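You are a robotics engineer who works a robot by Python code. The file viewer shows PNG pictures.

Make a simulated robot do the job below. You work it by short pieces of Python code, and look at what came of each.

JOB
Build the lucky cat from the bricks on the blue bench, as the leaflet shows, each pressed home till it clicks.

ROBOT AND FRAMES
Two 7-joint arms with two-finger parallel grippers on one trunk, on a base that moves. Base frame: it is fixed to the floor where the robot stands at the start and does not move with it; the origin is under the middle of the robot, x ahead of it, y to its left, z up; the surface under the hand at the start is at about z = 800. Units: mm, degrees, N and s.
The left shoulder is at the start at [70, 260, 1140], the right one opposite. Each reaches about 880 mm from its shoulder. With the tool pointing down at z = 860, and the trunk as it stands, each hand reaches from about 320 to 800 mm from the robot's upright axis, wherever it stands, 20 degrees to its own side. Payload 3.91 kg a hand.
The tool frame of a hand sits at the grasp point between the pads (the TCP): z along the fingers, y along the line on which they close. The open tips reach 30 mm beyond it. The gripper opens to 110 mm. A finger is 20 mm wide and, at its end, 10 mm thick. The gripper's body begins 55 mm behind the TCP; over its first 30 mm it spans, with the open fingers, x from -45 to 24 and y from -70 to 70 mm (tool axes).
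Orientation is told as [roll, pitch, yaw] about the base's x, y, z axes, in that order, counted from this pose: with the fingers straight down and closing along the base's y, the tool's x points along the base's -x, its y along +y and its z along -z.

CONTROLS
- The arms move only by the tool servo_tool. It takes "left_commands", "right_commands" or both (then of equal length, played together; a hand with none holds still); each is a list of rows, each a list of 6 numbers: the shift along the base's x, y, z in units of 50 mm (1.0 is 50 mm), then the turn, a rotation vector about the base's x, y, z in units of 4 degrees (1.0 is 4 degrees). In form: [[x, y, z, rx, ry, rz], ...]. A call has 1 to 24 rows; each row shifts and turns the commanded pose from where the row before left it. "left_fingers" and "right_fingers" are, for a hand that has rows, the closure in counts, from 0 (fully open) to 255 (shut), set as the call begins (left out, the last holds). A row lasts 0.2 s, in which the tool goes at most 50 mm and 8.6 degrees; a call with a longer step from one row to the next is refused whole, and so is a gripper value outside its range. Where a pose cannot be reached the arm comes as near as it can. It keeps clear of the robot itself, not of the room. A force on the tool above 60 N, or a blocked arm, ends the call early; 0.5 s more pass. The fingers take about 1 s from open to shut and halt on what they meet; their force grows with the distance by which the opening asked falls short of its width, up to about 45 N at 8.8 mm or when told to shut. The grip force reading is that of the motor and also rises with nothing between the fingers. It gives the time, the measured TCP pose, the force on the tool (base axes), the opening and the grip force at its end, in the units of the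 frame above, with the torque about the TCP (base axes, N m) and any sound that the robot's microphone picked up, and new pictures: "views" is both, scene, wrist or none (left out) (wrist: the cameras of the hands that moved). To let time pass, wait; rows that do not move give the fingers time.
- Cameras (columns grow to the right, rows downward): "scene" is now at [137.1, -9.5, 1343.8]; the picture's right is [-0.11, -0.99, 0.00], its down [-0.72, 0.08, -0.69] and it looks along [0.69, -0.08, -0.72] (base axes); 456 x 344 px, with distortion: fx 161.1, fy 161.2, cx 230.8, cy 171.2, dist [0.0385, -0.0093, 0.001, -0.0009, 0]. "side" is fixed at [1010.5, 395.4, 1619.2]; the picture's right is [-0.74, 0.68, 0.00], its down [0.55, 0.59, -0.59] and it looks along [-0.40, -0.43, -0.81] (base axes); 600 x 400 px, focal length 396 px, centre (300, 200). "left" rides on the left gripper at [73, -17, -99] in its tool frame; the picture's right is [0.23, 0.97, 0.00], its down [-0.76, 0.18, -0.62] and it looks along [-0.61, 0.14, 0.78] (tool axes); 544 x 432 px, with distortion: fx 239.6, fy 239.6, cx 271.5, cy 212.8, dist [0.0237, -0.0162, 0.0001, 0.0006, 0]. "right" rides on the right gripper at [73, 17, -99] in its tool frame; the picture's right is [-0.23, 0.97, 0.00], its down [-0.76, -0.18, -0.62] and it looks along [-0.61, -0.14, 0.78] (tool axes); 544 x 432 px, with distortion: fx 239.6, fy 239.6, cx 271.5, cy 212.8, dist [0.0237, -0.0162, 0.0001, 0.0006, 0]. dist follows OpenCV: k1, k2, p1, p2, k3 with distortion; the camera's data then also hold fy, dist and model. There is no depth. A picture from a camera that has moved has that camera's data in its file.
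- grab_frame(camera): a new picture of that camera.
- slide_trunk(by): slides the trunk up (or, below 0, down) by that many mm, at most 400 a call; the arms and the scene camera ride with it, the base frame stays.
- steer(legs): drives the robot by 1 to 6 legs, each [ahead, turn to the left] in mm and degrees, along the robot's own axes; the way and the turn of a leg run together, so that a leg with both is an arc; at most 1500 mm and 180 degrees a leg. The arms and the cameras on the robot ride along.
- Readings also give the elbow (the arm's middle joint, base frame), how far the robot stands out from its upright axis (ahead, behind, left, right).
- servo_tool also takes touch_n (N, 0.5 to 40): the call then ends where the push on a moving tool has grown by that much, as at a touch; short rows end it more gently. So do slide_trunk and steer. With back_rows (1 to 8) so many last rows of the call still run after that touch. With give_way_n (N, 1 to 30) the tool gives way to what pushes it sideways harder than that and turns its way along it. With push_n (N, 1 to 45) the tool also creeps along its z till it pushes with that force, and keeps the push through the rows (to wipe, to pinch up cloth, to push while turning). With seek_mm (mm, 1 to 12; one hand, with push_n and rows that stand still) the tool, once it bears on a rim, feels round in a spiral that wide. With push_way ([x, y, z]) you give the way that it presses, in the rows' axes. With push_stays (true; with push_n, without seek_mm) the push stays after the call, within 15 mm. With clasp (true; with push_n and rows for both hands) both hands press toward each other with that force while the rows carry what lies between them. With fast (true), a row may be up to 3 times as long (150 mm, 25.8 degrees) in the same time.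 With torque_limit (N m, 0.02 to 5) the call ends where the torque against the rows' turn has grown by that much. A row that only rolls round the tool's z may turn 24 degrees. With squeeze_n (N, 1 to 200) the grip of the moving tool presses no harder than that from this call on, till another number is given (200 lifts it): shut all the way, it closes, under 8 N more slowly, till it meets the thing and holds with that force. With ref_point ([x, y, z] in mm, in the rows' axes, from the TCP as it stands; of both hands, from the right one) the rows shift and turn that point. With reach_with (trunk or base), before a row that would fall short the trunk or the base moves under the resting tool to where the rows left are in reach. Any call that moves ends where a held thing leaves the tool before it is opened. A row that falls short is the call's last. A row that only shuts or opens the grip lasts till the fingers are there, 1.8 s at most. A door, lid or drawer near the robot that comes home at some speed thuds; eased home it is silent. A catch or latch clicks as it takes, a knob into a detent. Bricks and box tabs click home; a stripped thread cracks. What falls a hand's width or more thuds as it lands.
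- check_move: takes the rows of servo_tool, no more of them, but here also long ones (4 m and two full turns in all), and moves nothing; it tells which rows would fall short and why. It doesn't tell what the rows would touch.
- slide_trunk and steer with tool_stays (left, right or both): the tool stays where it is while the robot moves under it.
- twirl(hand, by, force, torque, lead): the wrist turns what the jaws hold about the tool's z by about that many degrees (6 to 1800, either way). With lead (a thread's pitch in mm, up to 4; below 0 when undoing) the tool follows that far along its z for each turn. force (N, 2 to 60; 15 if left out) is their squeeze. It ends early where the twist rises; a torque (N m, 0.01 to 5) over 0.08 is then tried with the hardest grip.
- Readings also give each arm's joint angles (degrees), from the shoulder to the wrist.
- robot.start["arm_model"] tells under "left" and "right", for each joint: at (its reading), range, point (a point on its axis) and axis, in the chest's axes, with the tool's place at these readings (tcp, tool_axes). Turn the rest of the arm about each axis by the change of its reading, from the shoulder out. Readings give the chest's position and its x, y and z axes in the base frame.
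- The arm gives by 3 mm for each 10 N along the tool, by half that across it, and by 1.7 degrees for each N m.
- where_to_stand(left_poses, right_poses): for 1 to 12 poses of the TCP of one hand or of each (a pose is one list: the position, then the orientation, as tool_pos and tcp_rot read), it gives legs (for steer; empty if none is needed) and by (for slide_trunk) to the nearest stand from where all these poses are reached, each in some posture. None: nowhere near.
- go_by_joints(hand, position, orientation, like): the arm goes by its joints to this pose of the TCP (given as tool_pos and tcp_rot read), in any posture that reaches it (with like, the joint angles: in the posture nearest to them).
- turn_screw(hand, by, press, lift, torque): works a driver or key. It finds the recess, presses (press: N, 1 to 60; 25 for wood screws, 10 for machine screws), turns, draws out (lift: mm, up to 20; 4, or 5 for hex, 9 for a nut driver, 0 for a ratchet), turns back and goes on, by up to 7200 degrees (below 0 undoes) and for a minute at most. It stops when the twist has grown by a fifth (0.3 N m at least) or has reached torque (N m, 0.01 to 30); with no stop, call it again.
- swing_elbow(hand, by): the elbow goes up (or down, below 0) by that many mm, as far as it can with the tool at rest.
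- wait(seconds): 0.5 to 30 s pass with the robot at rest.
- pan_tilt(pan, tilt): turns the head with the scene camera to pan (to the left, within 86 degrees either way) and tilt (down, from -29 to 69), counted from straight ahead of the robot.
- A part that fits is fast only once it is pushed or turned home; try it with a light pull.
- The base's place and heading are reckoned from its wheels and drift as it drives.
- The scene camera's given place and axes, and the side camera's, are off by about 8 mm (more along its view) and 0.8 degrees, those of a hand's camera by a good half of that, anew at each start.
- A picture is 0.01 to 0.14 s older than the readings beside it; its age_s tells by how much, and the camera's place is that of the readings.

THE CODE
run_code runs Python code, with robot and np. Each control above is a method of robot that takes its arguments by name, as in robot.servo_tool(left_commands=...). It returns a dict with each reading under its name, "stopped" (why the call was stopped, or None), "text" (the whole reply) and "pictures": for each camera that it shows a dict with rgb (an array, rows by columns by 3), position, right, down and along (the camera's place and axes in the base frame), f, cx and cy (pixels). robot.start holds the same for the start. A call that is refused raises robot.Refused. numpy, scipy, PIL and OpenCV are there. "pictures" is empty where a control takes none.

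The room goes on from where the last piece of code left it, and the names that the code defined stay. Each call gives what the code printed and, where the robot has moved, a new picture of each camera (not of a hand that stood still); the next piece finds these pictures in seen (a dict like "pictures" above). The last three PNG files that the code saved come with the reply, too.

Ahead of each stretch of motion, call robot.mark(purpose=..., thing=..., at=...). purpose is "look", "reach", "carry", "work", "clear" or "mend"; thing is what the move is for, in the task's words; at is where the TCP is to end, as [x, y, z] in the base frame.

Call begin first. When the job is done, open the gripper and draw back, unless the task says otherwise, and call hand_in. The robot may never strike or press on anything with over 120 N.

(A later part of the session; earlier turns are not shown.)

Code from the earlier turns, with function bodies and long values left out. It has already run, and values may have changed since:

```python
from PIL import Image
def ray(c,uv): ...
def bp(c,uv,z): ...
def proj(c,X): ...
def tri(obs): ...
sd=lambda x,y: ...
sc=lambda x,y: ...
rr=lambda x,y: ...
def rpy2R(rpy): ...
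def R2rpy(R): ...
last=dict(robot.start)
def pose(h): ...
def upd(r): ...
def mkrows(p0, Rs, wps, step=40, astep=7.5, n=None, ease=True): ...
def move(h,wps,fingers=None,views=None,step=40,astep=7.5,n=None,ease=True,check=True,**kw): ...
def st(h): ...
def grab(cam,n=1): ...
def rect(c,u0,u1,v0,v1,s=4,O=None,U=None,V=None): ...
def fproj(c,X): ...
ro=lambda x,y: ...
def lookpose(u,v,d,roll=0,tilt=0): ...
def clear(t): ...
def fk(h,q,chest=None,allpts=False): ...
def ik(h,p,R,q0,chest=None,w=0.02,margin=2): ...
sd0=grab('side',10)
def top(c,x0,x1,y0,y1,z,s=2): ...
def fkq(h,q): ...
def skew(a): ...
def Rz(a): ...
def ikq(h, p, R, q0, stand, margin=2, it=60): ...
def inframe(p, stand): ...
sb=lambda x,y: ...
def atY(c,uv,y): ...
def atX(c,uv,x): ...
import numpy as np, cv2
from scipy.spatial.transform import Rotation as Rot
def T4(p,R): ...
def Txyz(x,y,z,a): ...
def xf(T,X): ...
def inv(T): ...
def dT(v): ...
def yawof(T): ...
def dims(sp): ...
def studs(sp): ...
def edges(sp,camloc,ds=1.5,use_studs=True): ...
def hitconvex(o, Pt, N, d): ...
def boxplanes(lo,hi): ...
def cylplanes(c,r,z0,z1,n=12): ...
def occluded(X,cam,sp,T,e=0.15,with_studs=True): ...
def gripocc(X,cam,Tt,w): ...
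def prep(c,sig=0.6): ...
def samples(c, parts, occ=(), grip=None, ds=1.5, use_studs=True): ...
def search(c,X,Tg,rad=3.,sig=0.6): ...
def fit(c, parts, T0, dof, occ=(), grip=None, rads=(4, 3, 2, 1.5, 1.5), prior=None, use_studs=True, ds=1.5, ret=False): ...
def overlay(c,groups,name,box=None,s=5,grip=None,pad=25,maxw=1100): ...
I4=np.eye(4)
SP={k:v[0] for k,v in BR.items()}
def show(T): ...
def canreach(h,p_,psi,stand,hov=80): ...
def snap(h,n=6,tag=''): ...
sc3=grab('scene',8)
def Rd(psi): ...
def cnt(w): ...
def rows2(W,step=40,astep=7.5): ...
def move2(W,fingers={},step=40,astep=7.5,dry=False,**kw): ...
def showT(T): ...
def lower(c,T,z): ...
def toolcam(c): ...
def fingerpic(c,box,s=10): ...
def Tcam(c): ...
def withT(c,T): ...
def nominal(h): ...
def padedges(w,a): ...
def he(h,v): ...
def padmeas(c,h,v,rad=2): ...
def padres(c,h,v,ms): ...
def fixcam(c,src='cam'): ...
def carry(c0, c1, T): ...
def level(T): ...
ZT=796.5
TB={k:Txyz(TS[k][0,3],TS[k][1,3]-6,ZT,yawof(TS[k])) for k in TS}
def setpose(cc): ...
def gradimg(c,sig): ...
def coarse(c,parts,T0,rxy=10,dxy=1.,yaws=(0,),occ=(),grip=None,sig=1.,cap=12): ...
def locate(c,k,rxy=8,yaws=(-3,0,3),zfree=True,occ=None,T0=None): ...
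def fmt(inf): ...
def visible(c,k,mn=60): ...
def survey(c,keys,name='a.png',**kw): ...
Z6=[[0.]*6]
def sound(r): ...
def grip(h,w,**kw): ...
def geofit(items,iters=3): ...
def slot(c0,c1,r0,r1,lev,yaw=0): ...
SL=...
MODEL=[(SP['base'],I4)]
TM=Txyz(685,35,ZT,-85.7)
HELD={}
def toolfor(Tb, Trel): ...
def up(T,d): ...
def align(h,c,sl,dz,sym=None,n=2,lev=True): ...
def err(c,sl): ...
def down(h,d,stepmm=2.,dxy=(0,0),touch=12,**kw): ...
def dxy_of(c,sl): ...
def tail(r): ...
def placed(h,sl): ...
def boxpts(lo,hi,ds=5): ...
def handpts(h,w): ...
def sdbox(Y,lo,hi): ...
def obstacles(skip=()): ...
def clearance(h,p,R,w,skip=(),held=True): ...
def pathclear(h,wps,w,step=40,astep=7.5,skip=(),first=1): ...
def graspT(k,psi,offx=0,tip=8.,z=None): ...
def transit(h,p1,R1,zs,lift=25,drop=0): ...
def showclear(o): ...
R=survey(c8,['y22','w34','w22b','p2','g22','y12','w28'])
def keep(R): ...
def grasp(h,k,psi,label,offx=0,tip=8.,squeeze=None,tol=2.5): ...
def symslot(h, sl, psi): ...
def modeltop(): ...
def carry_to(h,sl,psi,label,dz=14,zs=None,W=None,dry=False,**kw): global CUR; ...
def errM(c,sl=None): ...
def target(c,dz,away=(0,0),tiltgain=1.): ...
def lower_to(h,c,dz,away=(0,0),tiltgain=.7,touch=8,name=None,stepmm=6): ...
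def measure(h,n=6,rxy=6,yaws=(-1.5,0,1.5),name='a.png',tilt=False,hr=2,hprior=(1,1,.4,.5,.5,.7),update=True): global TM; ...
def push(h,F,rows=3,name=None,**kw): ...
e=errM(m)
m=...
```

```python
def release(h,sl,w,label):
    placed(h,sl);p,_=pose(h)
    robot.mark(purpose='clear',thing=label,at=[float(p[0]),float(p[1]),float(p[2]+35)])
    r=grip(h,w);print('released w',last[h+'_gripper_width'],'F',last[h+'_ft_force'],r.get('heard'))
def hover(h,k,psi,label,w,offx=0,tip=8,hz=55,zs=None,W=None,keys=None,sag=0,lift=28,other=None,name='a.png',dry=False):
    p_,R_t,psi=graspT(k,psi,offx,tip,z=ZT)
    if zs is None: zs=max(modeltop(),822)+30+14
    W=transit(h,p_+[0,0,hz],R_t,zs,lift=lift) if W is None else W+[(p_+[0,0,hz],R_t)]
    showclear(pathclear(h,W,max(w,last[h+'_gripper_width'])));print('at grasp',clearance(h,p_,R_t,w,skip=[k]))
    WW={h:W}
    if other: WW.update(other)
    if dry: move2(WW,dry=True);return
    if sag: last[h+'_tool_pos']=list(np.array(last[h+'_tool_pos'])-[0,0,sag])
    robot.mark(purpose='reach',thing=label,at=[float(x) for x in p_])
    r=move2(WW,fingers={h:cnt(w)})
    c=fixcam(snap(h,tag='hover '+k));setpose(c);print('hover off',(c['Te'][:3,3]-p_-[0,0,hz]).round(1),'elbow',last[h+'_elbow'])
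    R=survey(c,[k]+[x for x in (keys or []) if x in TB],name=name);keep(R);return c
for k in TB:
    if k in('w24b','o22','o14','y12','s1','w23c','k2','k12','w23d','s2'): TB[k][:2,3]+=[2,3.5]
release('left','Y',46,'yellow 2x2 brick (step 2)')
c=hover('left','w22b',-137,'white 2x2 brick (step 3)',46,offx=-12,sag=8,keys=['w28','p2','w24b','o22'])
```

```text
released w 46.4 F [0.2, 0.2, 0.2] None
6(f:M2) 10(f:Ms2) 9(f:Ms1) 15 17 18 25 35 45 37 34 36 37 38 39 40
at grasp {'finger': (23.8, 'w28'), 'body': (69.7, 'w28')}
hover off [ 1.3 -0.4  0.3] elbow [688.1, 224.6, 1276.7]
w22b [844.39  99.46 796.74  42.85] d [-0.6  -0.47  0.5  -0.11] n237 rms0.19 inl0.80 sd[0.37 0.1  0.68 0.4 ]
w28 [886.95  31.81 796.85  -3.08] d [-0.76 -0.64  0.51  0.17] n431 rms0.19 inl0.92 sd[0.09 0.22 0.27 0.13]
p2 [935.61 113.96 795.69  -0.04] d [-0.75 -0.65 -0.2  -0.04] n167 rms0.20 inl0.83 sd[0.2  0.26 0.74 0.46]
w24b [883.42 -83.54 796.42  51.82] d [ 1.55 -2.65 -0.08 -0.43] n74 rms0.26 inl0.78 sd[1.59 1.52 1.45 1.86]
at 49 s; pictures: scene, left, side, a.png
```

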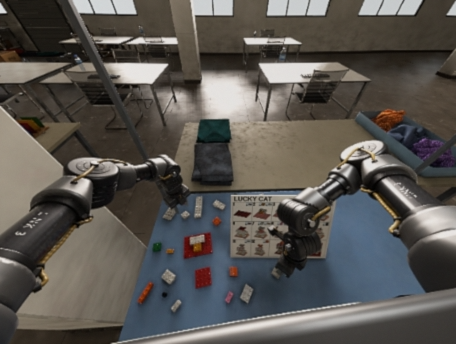

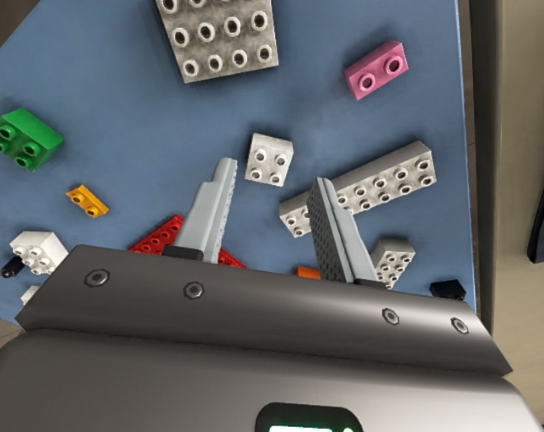

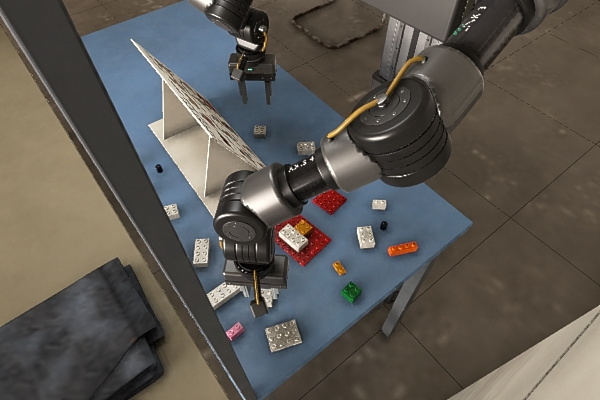

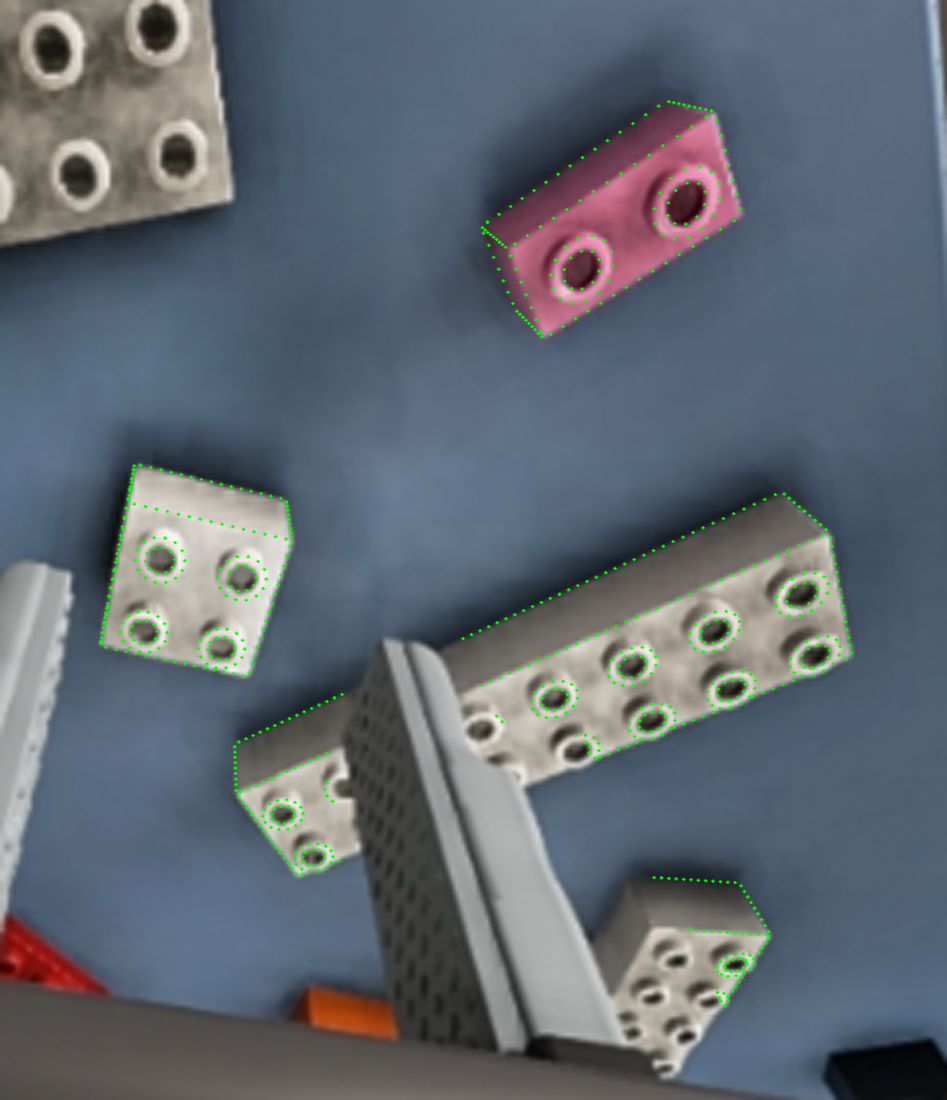

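```python
c=grasp('left','w22b',-137,'white 2x2 brick (step 3)',offx=-12,tol=1.2)
m=carry_to('left','FL',-86.3,'white 2x2 brick (step 3)',dz=30);print(errM(m))
```

```text
open [ -12.51    0.93   37.01 -179.9    -0.04    0.31] n236 rms0.29 inl0.78 sd[0.32 0.1  0.42 0.33] F [0.0, 0.2, 0.8]
 shut [ -13.4     0.58   38.34 -179.9    -0.04   -0.21] n139 rms0.27 inl0.86 sd[0.48 0.2  0.66 0.64] w 30.6 44.9
28 28 27 30 31 35 41 41 32 23 16 14 14 14 14 14 10(h:Ms1) 7(h:Ms1)
seat {'finger': (3.4, 'M1'), 'body': (69.8, 'Ms2')}
 held w22b [ -13.4     0.52   38.3  -179.92   -0.11   -0.35] n159 rms0.25 inl0.78 sd[0.29 0.21 0.34 0.44 0.37 0.45]
 model [688.5   31.85 796.92 -86.44] n592 rms0.30 inl0.80 sd[0.12 0.11 0.25 0.1 ] Te [668.2  75.6 870.6] [  0.3   0.4 -86.8]
err [-0.21  0.91 28.94 -0.23 -0.25  0.01]
[ 0.21 -0.91 28.94  0.23  0.25  0.01]
at 53 s; pictures: scene, left, side, a.png
```

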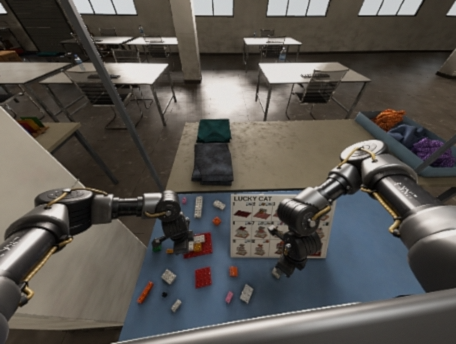

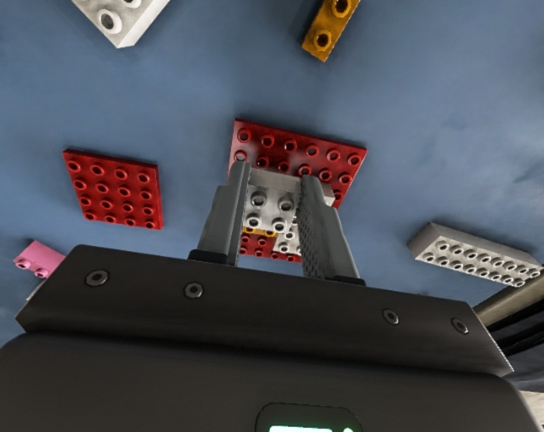

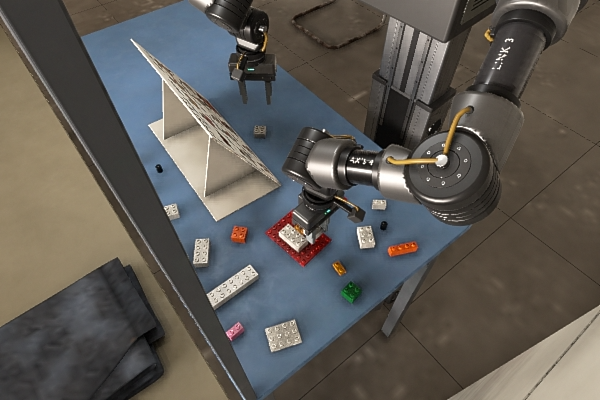

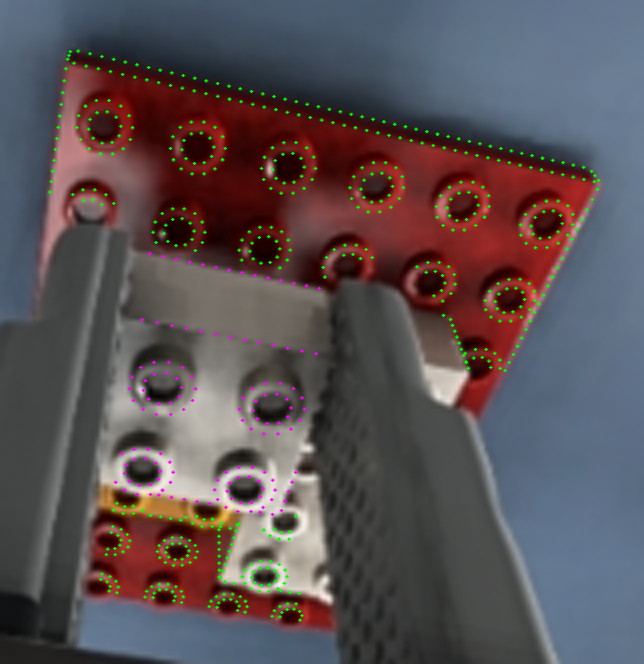

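```python
def seat(h,m,label,away=(0,0),F=28,name='a.png',tol=.8,z1=7):
    robot.mark(purpose='work',thing=label+': press home',at=[float(x) for x in toolfor(m['TM']@CUR,m['rel'])[0]])
    e=errM(m)
    if e[2]>z1+4 or np.abs(e[:2]).max()>2.5: m=lower_to(h,m,z1,away=away)
    e=errM(m)
    if e[2]>z1+2.5 or np.abs(e[:2]).max()>2.5: print('HALT before touch');return m
    m=lower_to(h,m,2.3,away=np.array(away)*.1,stepmm=2.5)
    e=errM(m)
    if np.abs(e[:2]).max()<tol and e[2]<4.6: m=push(h,F,name=name)
    else: print('HALT before push')
    return m
m=seat('left',m,'white 2x2 brick (step 3)',away=(-.9,-.9),F=24)
```

```text
lower: stopped None F [-0.1, -0.2, -0.9] None
 held w22b [ -13.33    0.55   38.23 -179.97   -0.11   -0.45] n162 rms0.23 inl0.80 sd[0.29 0.21 0.33 0.44 0.37 0.44]
 model [688.1   31.64 795.96 -86.2 ] n433 rms0.29 inl0.81 sd[0.14 0.11 0.25 0.11] Te [668.4  78.  847.5] [  0.   -0.3 -86.8]
err [-2.07 -0.17  7.    0.01 -0.36 -0.2 ]
lower: stopped None F [0.6, 1.5, 4.8] None
 held w22b [-13.32   0.53  38.19 179.97  -0.13  -0.44] n162 rms0.23 inl0.76 sd[0.28 0.21 0.33 0.44 0.37 0.45]
 model [689.83  32.95 795.85 -86.31] n423 rms0.29 inl0.84 sd[0.13 0.11 0.24 0.11] Te [670.5  77.7 844.9] [ -0.2   0.3 -86.9]
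err [-0.82 -0.16  4.37 -0.19  0.22 -0.15]
HALT before push
at 55 s; pictures: scene, left, side
```

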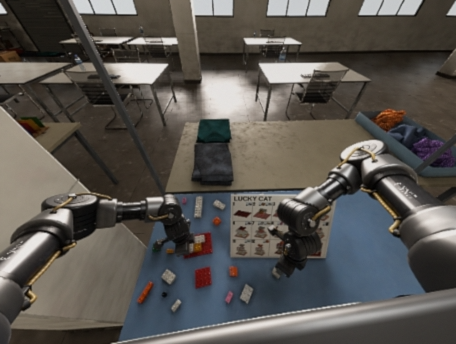

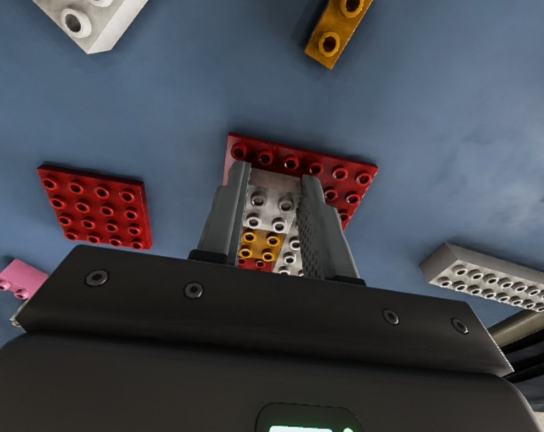

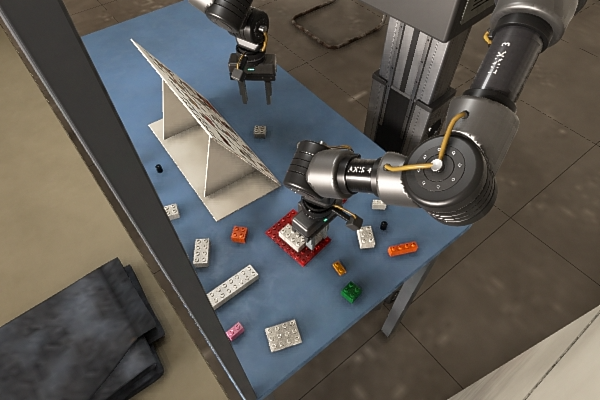

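```python
m=push('left',24,name='a.png')
```

```text
push: heard click stopped None F [-0.8, 0.5, 14.5] M [0.12, 0.0, -0.05] heard: click
 held w22b [-13.34   0.55  38.23 179.98  -0.12  -0.45] n115 rms0.26 inl0.70 sd[0.36 0.25 0.36 0.46 0.45 0.51]
 model [688.57  32.55 796.8  -86.2 ] n387 rms0.28 inl0.81 sd[0.13 0.12 0.25 0.11] Te [669.   76.6 841.5] [ -0.1   0.3 -86.7]
err [-0.1  -0.28 -0.01 -0.07  0.17 -0.06]
at 56 s; pictures: scene, left, side, a.png
```

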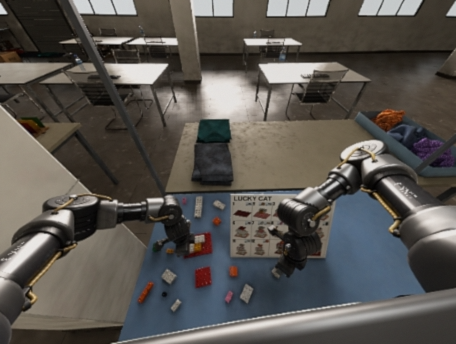

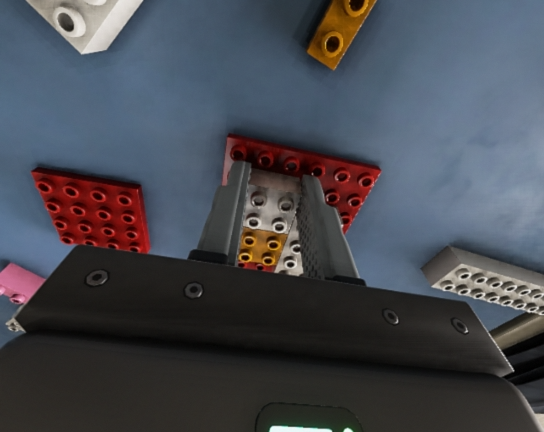

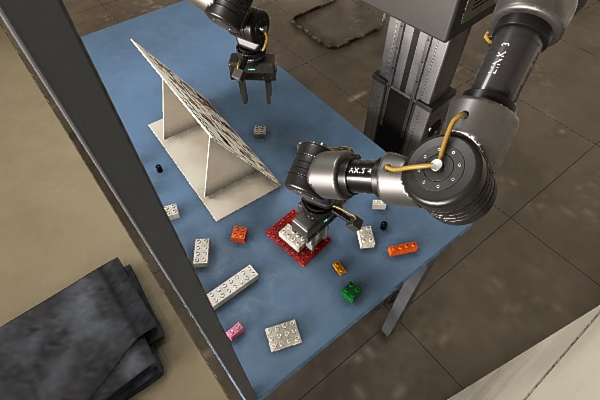

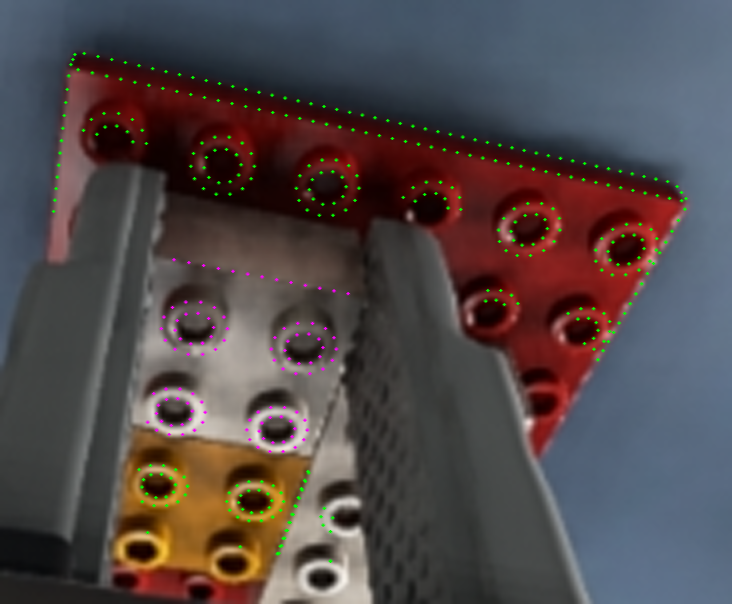

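```python
release('left','FL',46,'white 2x2 brick (step 3)')
c=fixcam(snap('right'));setpose(c);keep(survey(c,['w22a'],name=None))
pl,Rl=pose('left');last['left_tool_pos']=list(pl-[0,0,6])
WL=[(pl+[0,0,35],Rl),([700,150,915],Rd(-100)),([750,225,930],Rd(-120))]
c=hover('right','w22a',-136,'white 2x2 brick (step 3)',46,offx=13,hz=40,W=[],other={'left':WL},name=None)
c=grasp('right','w22a',-136,'white 2x2 brick (step 3)',offx=13,tol=1.7)
m=carry_to('right','FR',-86.2,'white 2x2 brick (step 3)',dz=30,W=[(pose('right')[0]+[0,0,40],pose('right')[1]),([545,-200,895],Rd(-120)),([590,-60,895],Rd(-98)),([655,-18,886],Rd(-87))],dry=True)
```

```text
released w 46.2 F [-0.2, -0.3, -0.4] None
w22a [ 536.91 -299.25  797.52   43.87] d [ 1.06 -0.11 -0.14  0.01] n205 rms0.18 inl0.81 sd[0.36 0.12 1.01 0.53]
60 52 43 26
at grasp {'finger': (18.7, 'leaflet'), 'body': (21.4, 'leaflet')}
hover off [-2.  -0.2 -0.3] elbow [626.5, -511.1, 1228.5]
w22a [ 535.99 -299.74  797.21   43.94] d [-0.92 -0.49 -0.31  0.07] n207 rms0.22 inl0.83 sd[0.25 0.1  0.63 0.39]
 open [  13.02   -1.8    38.52 -180.      0.06   -0.07] n232 rms0.24 inl0.84 sd[0.22 0.08 0.41 0.31] F [0.7, -0.9, 0.7]
 shut [  12.95   -0.07   38.54 -180.      0.06   -0.3 ] n189 rms0.26 inl0.79 sd[0.25 0.11 0.48 0.45] w 30.3 44.6
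23 28 34 40 42 44 46 48 49 41 36 36 36 36 36 40 36 31 31 35 24 17 12(h:Ms2) 7(h:Ms1)
seat {'finger': (3.1, 'M1'), 'body': (56.9, 'leaflet')}
12 every row is in reach
at 62 s; pictures: scene, right, left, side
```

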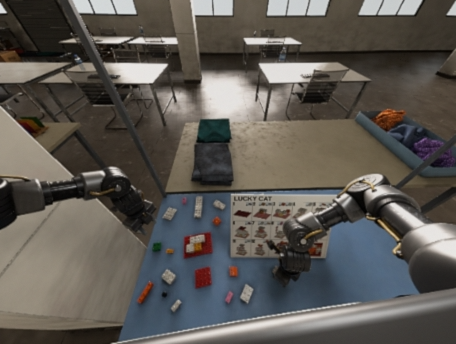

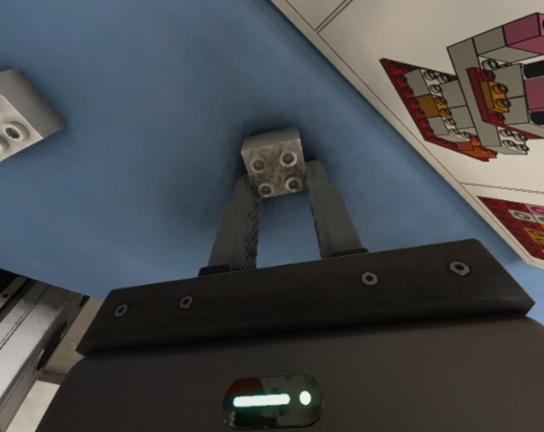

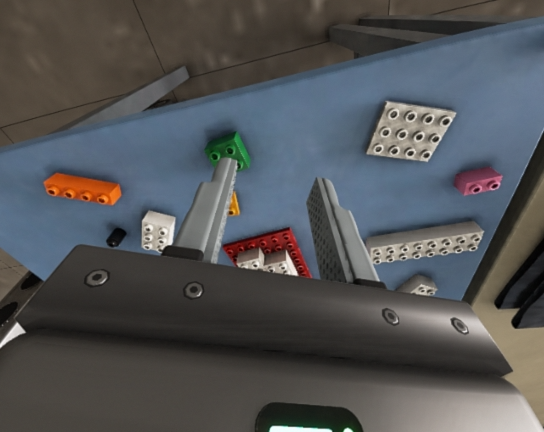

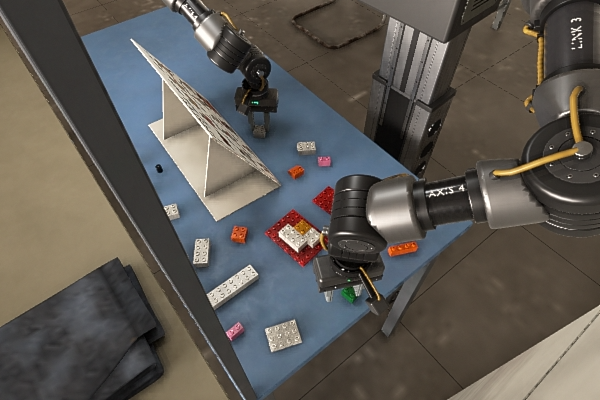

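```python
print(last['left_elbow'],last['stands out'])
m=carry_to('right','FR',-86.2,'white 2x2 brick (step 3)',dz=30,W=[(pose('right')[0]+[0,0,40],pose('right')[1]),([545,-200,895],Rd(-120)),([590,-60,895],Rd(-98)),([655,-18,886],Rd(-87))]);print(errM(m),last['right_elbow'])
```

```text
[627.8, 396.3, 1301.5] [565.0, 284.0, 555.0, 515.0]
23 28 34 40 42 44 46 48 49 41 36 36 36 36 36 40 36 31 31 35 24 17 12(h:Ms2) 7(h:Ms1)
seat {'finger': (3.1, 'M1'), 'body': (56.9, 'leaflet')}
 held w22a [ 12.98  -0.01  38.52 179.89   0.12   0.07] n228 rms0.27 inl0.79 sd[0.19 0.15 0.29 0.39 0.37 0.38]
 model [688.26  30.95 796.36 -86.64] n1163 rms0.34 inl0.75 sd[0.04 0.03 0.14 0.06] Te [677.1 -12.2 868.8] [ -0.2   0.2 -86.7]
err [ 2.75 -2.23 27.54  0.09 -0.35 -0.15]
[-2.75  2.23 27.54 -0.09  0.35 -0.15] [659.1, -217.7, 1248.9]
at 65 s; pictures: scene, right, side, a.png
```

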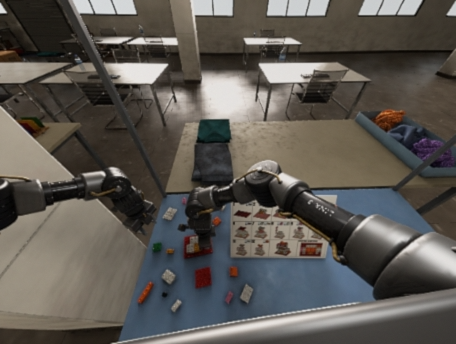

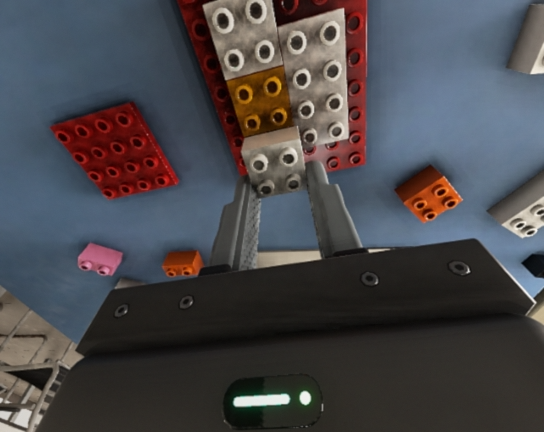

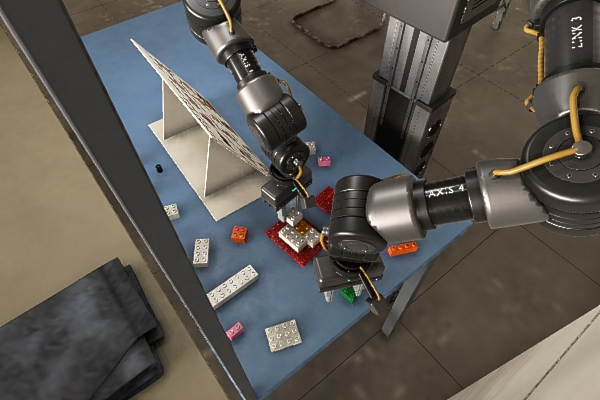

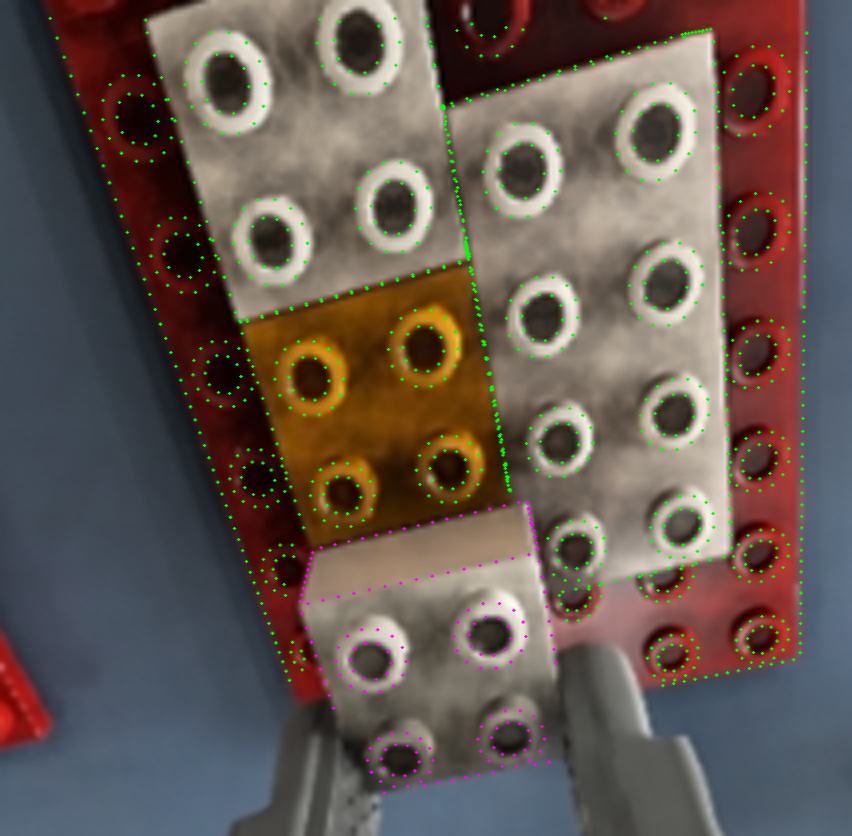

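```python
m=seat('right',m,'white 2x2 brick (step 3)',away=(1.2,-1.2),F=24,tol=.9);st('right')
```

```text
lower: stopped None F [-0.4, 0.3, 0.1] None
 held w22a [ 13.23   0.04  38.35 179.97   0.34   0.09] n181 rms0.25 inl0.81 sd[0.24 0.19 0.31 0.45 0.41 0.38]
 model [688.44  29.83 797.87 -86.6 ] n955 rms0.33 inl0.71 sd[0.04 0.03 0.11 0.06] Te [673.2 -17.7 849.9] [ -0.3  -0.3 -86.7]
err [ 1.54 -2.2   7.19 -0.27  0.03 -0.18]
lower: stopped None F [0.0, 0.2, 3.7] None
 held w22a [  13.22   -0.06   38.26 -179.92    0.4    -0.11] n169 rms0.25 inl0.80 sd[0.26 0.19 0.33 0.46 0.45 0.38]
 model [688.59  30.74 796.79 -86.39] n930 rms0.32 inl0.75 sd[0.04 0.03 0.1  0.06] Te [675.3 -15.  844.8] [  0.2  -0.4 -86.3]
err [-0.2  -0.02  3.27  0.16  0.04  0.25]
push: heard click stopped None F [0.4, -3.1, 20.4] M [0.13, 0.25, -0.07] heard: click
 held w22a [  13.3    -0.16   38.23 -179.81    0.48   -0.17] n122 rms0.26 inl0.82 sd[0.29 0.21 0.36 0.46 0.43 0.46]
 model [688.66  31.   797.02 -86.45] n917 rms0.32 inl0.73 sd[0.04 0.03 0.1  0.06] Te [675.4 -14.8 841.8] [  0.2  -0.2 -86.3]
err [-0.28 -0.15  0.08 -0.04  0.31  0.29]
right t 67.5 pos [np.float64(675.3975721782809), np.float64(-14.815610957924285), np.float64(841.7719431713521)] rot [np.float64(0.1579721250157719), np.float64(-0.17109994230996747), np.float64(-86.33106345497417)] F [0.4, -3.1, 20.4] M [0.13, 0.25, -0.07] w 30.3 gf 44.7 q [65.7, -15.5, -120.0, 61.9, -59.3, -10.6, -102.8]
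at 67 s; pictures: scene, right, side, a.png
```

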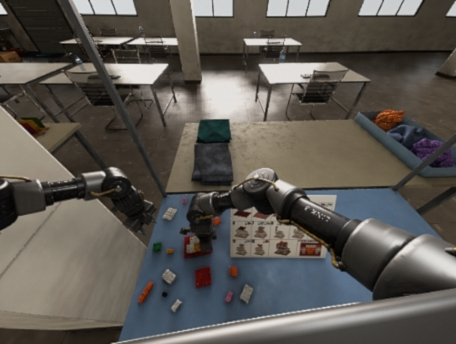

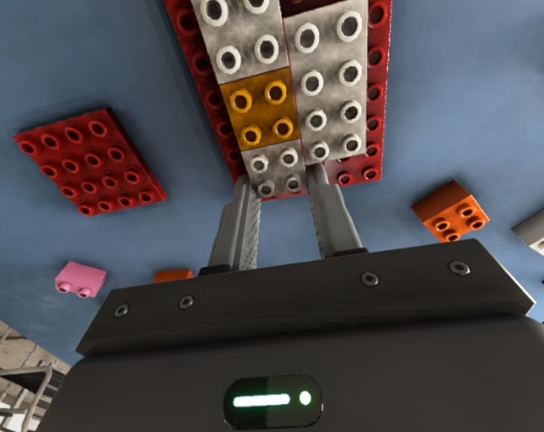

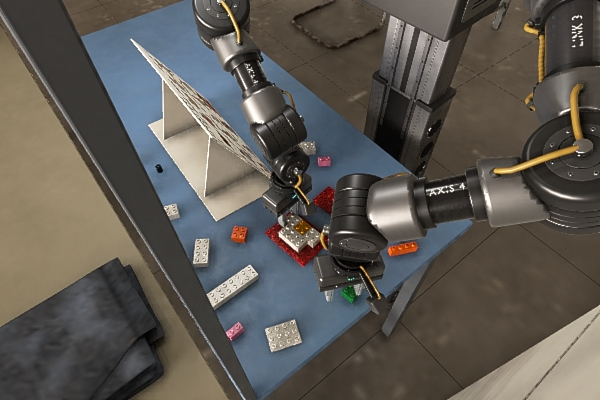

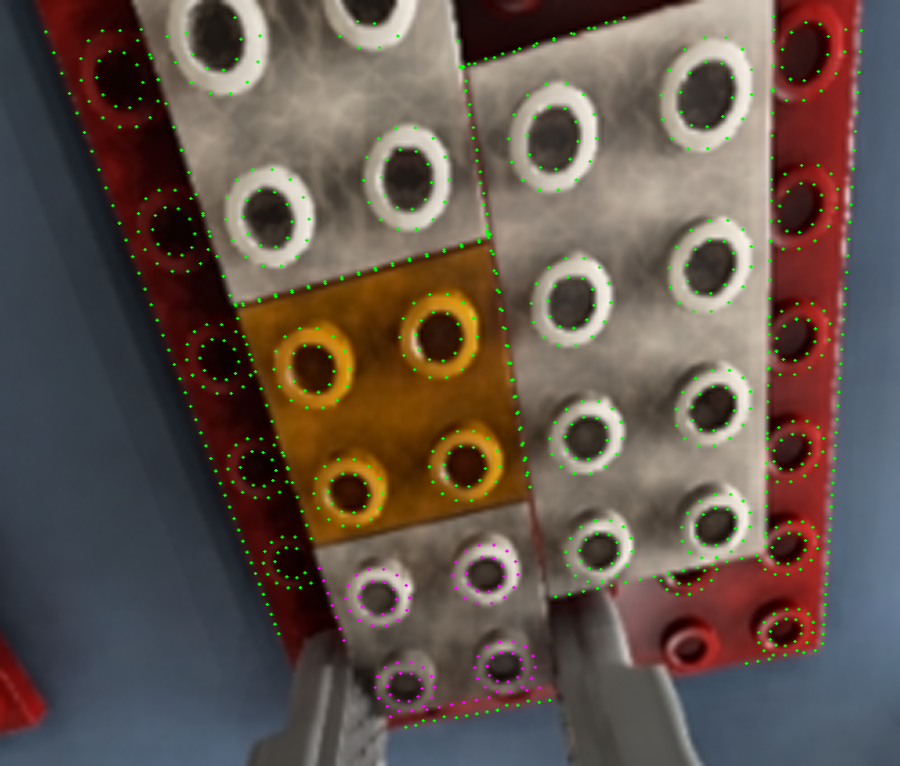

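```python
keep(survey(m,['o22','r44','p1','s1'],name=None))
def calib_fixed(c,keys,T0=I4):
    parts=[(SP[k],Txyz(*TB[k][:2,3],ZT,yawof(TB[k]))) for k in keys]
    ctr=Txyz(700,0,ZT,0);parts=[(sp,inv(ctr)@t) for sp,t in parts]
    T,s_=coarse(c,parts,T0@ctr,14,2.,(-1,0,1))
    T,inf=fit(c,parts,T,range(6),rads=(3,3,2.2,2.2,2.2),use_studs=False,prior=[15,15,15,1,1,1]);print(showT(T),fmt(inf))
    return withT(c,ctr@inv(T)@Tcam(c))
keys=['o22','r44','p1','w23a','w23b','w12','w34','w28','p2','g22','w24b','k1']
sdc=calib_fixed(sd0,keys,Txyz(0,3,10,0));scc=calib_fixed(sc3,keys)
def cross(c,uv,s=14,r=14):
    x,y=int(uv[0]),int(uv[1]);im=cv2.resize(c['rgb'][y-r:y+r,x-r:x+r],None,fx=s,fy=s,interpolation=cv2.INTER_CUBIC);print('crop origin',x-r,y-r);return im
TLc=np.array([764,-131,1060.]);TRc=np.array([716,-537,1060.])
Image.fromarray(np.vstack([np.hstack([cross(sdc,fproj(sdc,X)),cross(scc,fproj(scc,X))]) for X in(TLc,TRc)])).save('a.png')
```

```text
o22 [790.15 -65.08 795.49  39.08] d [ 0.8  -3.81 -1.01 -0.81] n123 rms0.27 inl0.82 sd[0.13 0.9  0.75 0.59]
r44 [556.68   6.75 796.71   4.15] d [-0.71  1.41  0.93 -0.05] n603 rms0.32 inl0.77 sd[0.23 0.09 0.24 0.13]
p1 [476.54 -93.68 796.31 -39.99] d [-1.53 -2.82  0.39 -1.47] n56 rms0.22 inl0.83 sd[0.7  2.2  1.18 2.49]
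[698.03   2.66 805.85   0.38  -0.2   -0.06] n2064 rms0.43 inl0.66 sd[0.21 0.24 0.49 0.12 0.09 0.04]
[701.04   4.62 802.03  -0.07  -0.58   0.67] n2107 rms0.40 inl0.72 sd[0.25 0.19 0.84 0.24 0.19 0.05]
crop origin 197 122
crop origin 216 172
crop origin 117 26
crop origin 327 172
at 67 s; pictures: a.png
```

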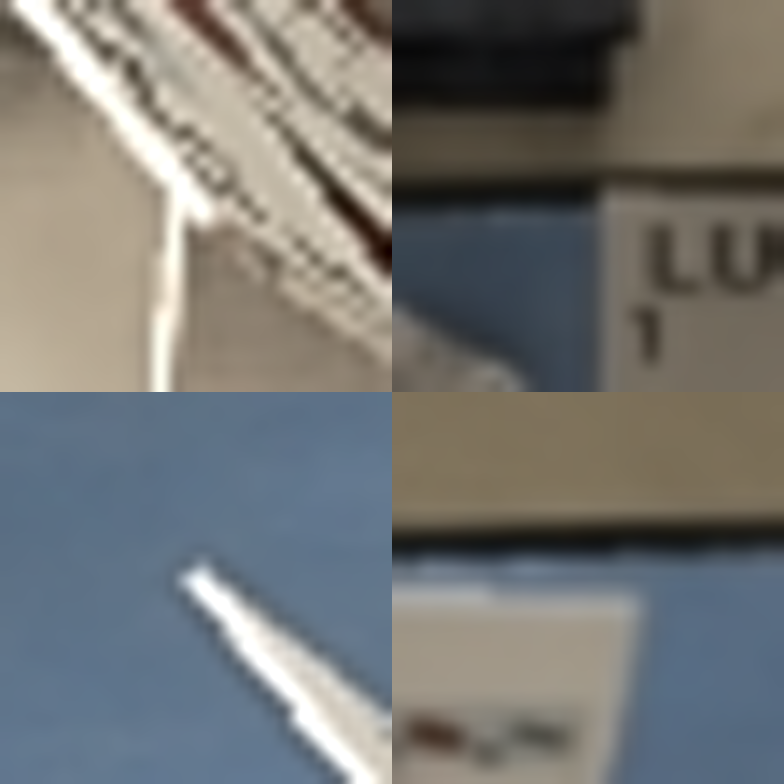

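```python
TLc,e1=tri([(sdc,(197+210/14-.5,122+218/14-.5)),(scc,(216+(603-392)/14-.5,172+186/14-.5))]);print(TLc,e1)
TRc,e1=tri([(sdc,(117+190/14-.5,26+(570-392)/14-.5)),(scc,(327+(643-392)/14-.5,172+(595-392)/14-.5))]);print(TRc,e1)
BLc=bp(sdc,sd(483,494),ZT+3);print(BLc,'back corners',bp(sdc,sd(291,602),ZT+2),bp(sdc,sd(85,317),ZT+2),'supports',bp(sdc,sd(257,529),ZT+3),bp(sdc,sd(132,357),ZT+3))
u_=(TRc-TLc);u_[2]=0;Wl=np.linalg.norm(u_);u_/=Wl;v_=TLc-BLc;v_-=u_*(v_@u_);Hl=np.linalg.norm(v_);v_/=Hl
LEAF=T4(TLc-Hl*v_,np.c_[u_,v_,np.cross(u_,v_)]);print(LEAF,Wl,Hl)
def obstacles(skip=()):
    O=[]
    for k,T in TB.items():
        if k=='base' or k in skip or any(v and v[0]==k for v in HELD.values()): continue
        a,b,hh=dims(SP[k]);O.append((k,T,[-a,-b,0],[a,b,hh+4.3]))
    for i,(sp,t) in enumerate(MODEL):
        a,b,hh=dims(sp);O.append(('M%d'%i,TM@t,[-a,-b,0],[a,b,hh]));O.append(('Ms%d'%i,TM@t,[-a+3.2,-b+3.2,hh],[a-3.2,b-3.2,hh+4.3]))
    O.append(('leaflet',LEAF,[0,0,-4],[Wl,Hl,2]))
    return O
def cylpts(c,ax,r,l0,l1,n=20,m=6):
    ax=ax/np.linalg.norm(ax);e1=np.cross(ax,[.3,.5,.81]);e1/=np.linalg.norm(e1);e2=np.cross(ax,e1);th=np.arange(n)*2*np.pi/n
    return np.concatenate([c+ax*l+rr*(np.cos(th)[:,None]*e1+np.sin(th)[:,None]*e2) for l in np.linspace(l0,l1,m) for rr in(r,r*.6)])
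def armpts(h,q,stand):
    p,R,pts,ax=fkq(h,q);Rb=Rz(stand[2]);o=np.array([stand[0],stand[1],stand[3]]);pts=pts@Rb.T+o;ax=ax@Rb.T
    d=pts[4]-pts[3];L=np.linalg.norm(d);d2=pts[3]-pts[1]
    return dict(j6=cylpts(pts[5],ax[5],43,-50,50),j5=cylpts(pts[4],ax[4],47,-50,50),fore=cylpts(pts[3],d,48,0,L,m=14),elbow=cylpts(pts[3],ax[3],65,-70,70),upper=cylpts(pts[1],d2,55,0,np.linalg.norm(d2),m=14))
def nowstand(): ch=last['chest position'];return (ch[0],ch[1],last['robot x, y, heading'][2],ch[2])
def armclear(h,q,stand=None):
    A=armpts(h,q,stand or nowstand());return {k:round(float(sdbox(xf(inv(LEAF),X),[0,0,-4],[Wl,Hl,2]).min())) for k,X in A.items()}
def drawarm(c,h,q,name,box=None,s=2.5):
    im=cv2.resize(c['rgb'],None,fx=s,fy=s,interpolation=cv2.INTER_CUBIC)
    for (k,X),col in zip(armpts(h,q,nowstand()).items(),[(255,0,0),(0,255,0),(0,255,255),(255,255,0),(255,0,255)]):
        for u in (fproj(c,X)+.5)*s: cv2.circle(im,(int(u[0]),int(u[1])),1,col,-1)
    if box: im=im[int(box[1]*s):int(box[3]*s),int(box[0]*s):int(box[2]*s)]
    Image.fromarray(im).save(name)
sdn=withT(grab('side',2),Tcam(sdc))
drawarm(sdn,'left',last['left_joint angles'],'a.png',(290,80,600,330),3);drawarm(sdn,'right',last['right_joint angles'],'b.png',(160,0,360,230),3)
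print('right now',armclear('right',last['right_joint angles']))
for psi in(-51,-141,-231):
    p_,R_t,ps=graspT('o22',psi,13,z=ZT)
    for hz in(0,45):
        q,e,pts=ikq('left',p_+[0,0,hz],R_t,last['left_joint angles'],nowstand(),it=200);print(psi,hz,round(e,1),q.round(),armclear('left',q),clearance('left',p_+[0,0,hz],R_t,46,skip=['o22']))
```

```text
[ 767.81 -131.04 1062.65] [array([-1.7, -0.9]), array([-0.6,  0.7])]
[ 716.14 -544.6  1063.34] [array([-0.1, -0.1]), array([-0.1,  0.1])]
[ 614.41 -114.65  799.5 ] back corners [ 803.03 -135.97  798.5 ] [ 755.77 -549.68  798.5 ] supports [ 781.05 -216.17  799.5 ] [ 751.15 -468.75  799.5 ]
[[  -0.12    0.5    -0.86  614.75]
 [  -0.99   -0.06    0.11 -111.91]
 [   0.      0.86    0.51  799.5 ]
 [   0.      0.      0.      1.  ]] 416.7750988731995 305.0244244296361
right now {'j6': 62, 'j5': 76, 'fore': 86, 'elbow': 106, 'upper': 168}
-51 0 0.2 [  60.  -16. -100.   22.  -63.   -9.   77.] {'j6': 26, 'j5': 18, 'fore': 41, 'elbow': 200, 'upper': 248} {'finger': (35.4, 'w24b'), 'body': (3.8, 'leaflet')}
-51 45 0.1 [ 65.  -9. -98.  41. -69. -13.  88.] {'j6': 17, 'j5': 53, 'fore': 74, 'elbow': 223, 'upper': 265} {'finger': (46.8, 'w24b'), 'body': (3.8, 'leaflet')}
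-141 0 0.0 [  65.  -11. -115.   40.  -59.   -3.    5.] {'j6': 10, 'j5': 13, 'fore': 49, 'elbow': 223, 'upper': 257} {'finger': (25.8, 'M0'), 'body': (-2.1, 'leaflet')}
-141 45 0.1 [  70.   -7. -111.   53.  -63.   -5.   12.] {'j6': 1, 'j5': 52, 'fore': 78, 'elbow': 247, 'upper': 277} {'finger': (50.8, 'w24b'), 'body': (-2.1, 'leaflet')}
-231 0 0.0 [  70.  -10. -131.   49.  -49.    7.  -71.] {'j6': 14, 'j5': 28, 'fore': 66, 'elbow': 239, 'upper': 268} {'finger': (36.3, 'M0'), 'body': (5.5, 'leaflet')}
-231 45 0.1 [  76.   -7. -127.   60.  -53.    4.  -68.] {'j6': 16, 'j5': 59, 'fore': 98, 'elbow': 271, 'upper': 292} {'finger': (58.2, 'w28'), 'body': (5.5, 'leaflet')}
at 67 s; pictures: a.png, b.png
```

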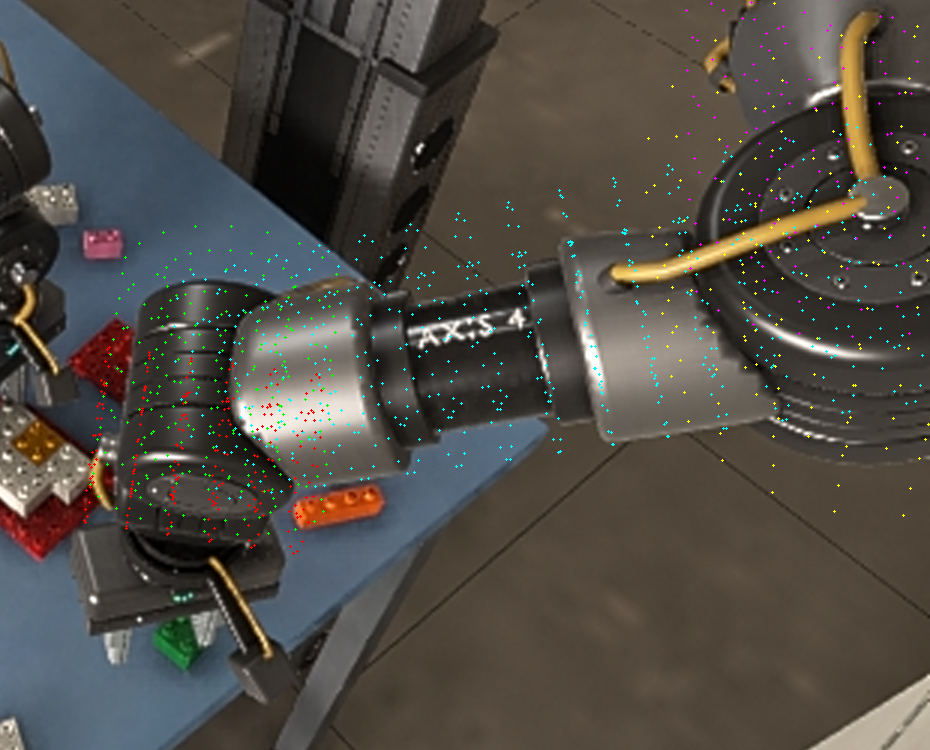

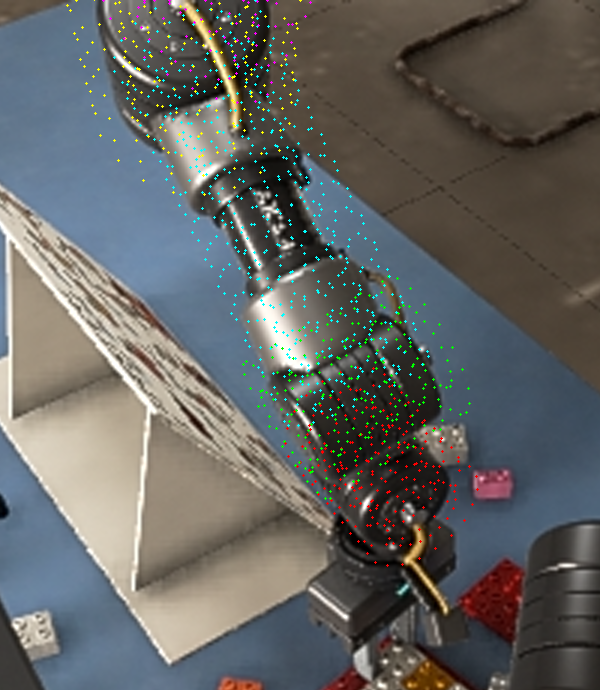

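```python
def armpts(h,q,stand):
    p,R,pts,ax=fkq(h,q);Rb=Rz(stand[2]);o=np.array([stand[0],stand[1],stand[3]]);pts=pts@Rb.T+o;ax=ax@Rb.T
    d=pts[4]-pts[3];L=np.linalg.norm(d);d2=pts[3]-pts[1]
    return dict(j6=cylpts(pts[5],ax[5],38,-46,46),j5=cylpts(pts[4],ax[4],38,-46,46),fore=cylpts(pts[3],d,41,0,L,m=14),elbow=cylpts(pts[3],ax[3],56,-60,60),upper=cylpts(pts[1],d2,52,0,np.linalg.norm(d2),m=14))
def handpts(h,w):
    s=1 if h=='right' else -1;out={}
    out['finger']=np.concatenate([boxpts([-10,min(sy*w/2,sy*(w/2+th)),z0],[10,max(sy*w/2,sy*(w/2+th)),z1],2.5) for sy in(-1,1) for th,z0,z1 in((10,8,30),(17,-55,8))])
    out['body']=np.r_[boxpts([-45,-70,-125],[24,70,-55],12),boxpts([55,17*s-25,-130],[100,17*s+25,-85],10),cylpts(np.zeros(3),np.array([0,0,1.]),46,-225,-125,m=10)]
    return out
release('right','FR',46,'white 2x2 brick (step 3)')
pr,Rr=pose('right')
c=hover('right','w23a',-128,'white 2x3 brick (step 4)',62,hz=105,sag=7,W=[(pr+[0,0,38],Rr),([640,-40,905],Rd(-92))],keys=['p1','s1'],name=None)
st_=nowstand();st2=(st_[0],st_[1],0,st_[3]-50)
for psi in(-51,-231):
    p_,R_t,ps=graspT('o22',psi,13,z=ZT)
    for hz in(0,45):
        q,e,pts=ikq('left',p_+[0,0,hz],R_t,last['left_joint angles'],st2,it=200);print(psi,hz,round(e,1),q.round(),armclear('left',q,st2),clearance('left',p_+[0,0,hz],R_t,46,skip=['o22']))
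robot.mark(purpose='reach',thing='orange 2x2 brick (step 3)',at=[float(x) for x in graspT('o22',-51,13,z=ZT)[0]])
r=upd(robot.slide_trunk(by=-50));st('left');st('right')
```

```text
released w 46.1 F [-0.6, -0.1, 0.0] None
4(f:M1) 9(f:Ms1) 22 33 42 32 25 35 35 42 53 64 77 80 82 86 87 89
at grasp {'finger': (34.8, 'p1'), 'body': (73.1, 'p1')}
hover off [-0.8 -1.7 -0.2] elbow [680.1, -269.6, 1265.4]
w23a [ 481.57 -161.6   797.2   -37.66] d [ 0.09 -1.22 -0.52  0.03] n290 rms0.20 inl0.87 sd[0.11 0.26 0.76 0.36]
p1 [478.65 -93.61 795.87 -37.84] d [ 0.58 -2.75 -0.05  0.68] n162 rms0.33 inl0.65 sd[0.34 0.17 1.16 0.53]
s1 [ 558.37 -121.55  796.2   -94.56] d [-1.54 -2.67 -0.3  -2.33] n104 rms0.28 inl0.80 sd[0.17 0.13 1.3  0.59]
-51 0 0.1 [ 66.  -8. -97.  42. -70. -13.  89.] {'j6': 29, 'j5': 30, 'fore': 53, 'elbow': 219, 'upper': 243} {'finger': (35.4, 'w24b'), 'body': (17.4, 'leaflet')}
-51 45 0.0 [ 70.  -6. -96.  52. -75. -13.  96.] {'j6': 17, 'j5': 63, 'fore': 79, 'elbow': 233, 'upper': 259} {'finger': (46.8, 'w24b'), 'body': (8.6, 'leaflet')}
-231 0 0.1 [  77.   -7. -126.   61.  -53.    4.  -67.] {'j6': 20, 'j5': 40, 'fore': 72, 'elbow': 253, 'upper': 267} {'finger': (36.3, 'M0'), 'body': (25.8, 'leaflet')}
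-231 45 0.0 [  81.   -4. -122.   69.  -58.    3.  -64.] {'j6': 22, 'j5': 70, 'fore': 99, 'elbow': 280, 'upper': 291} {'finger': (58.2, 'w28'), 'body': (10.4, 'leaflet')}
left t 72.4 pos [748.3, 227.8, 881.0] rot [-0.2, -0.3, -119.9] F [0.5, -0.2, 0.5] M [0.05, 0.0, -0.01] w 46.2 gf 0.0 q [75.1, 39.1, -107.1, 92.0, -63.7, -12.0, 21.7]
right t 72.4 pos [481.3, -160.5, 890.4] rot [0.1, 0.2, -127.5] F [-0.5, -0.4, -0.3] M [-0.02, -0.01, 0.01] w 62.2 gf 0.0 q [73.1, -6.6, -127.1, 130.0, -73.3, -35.3, -5.4]
at 72 s; pictures: scene, right, left, side
```

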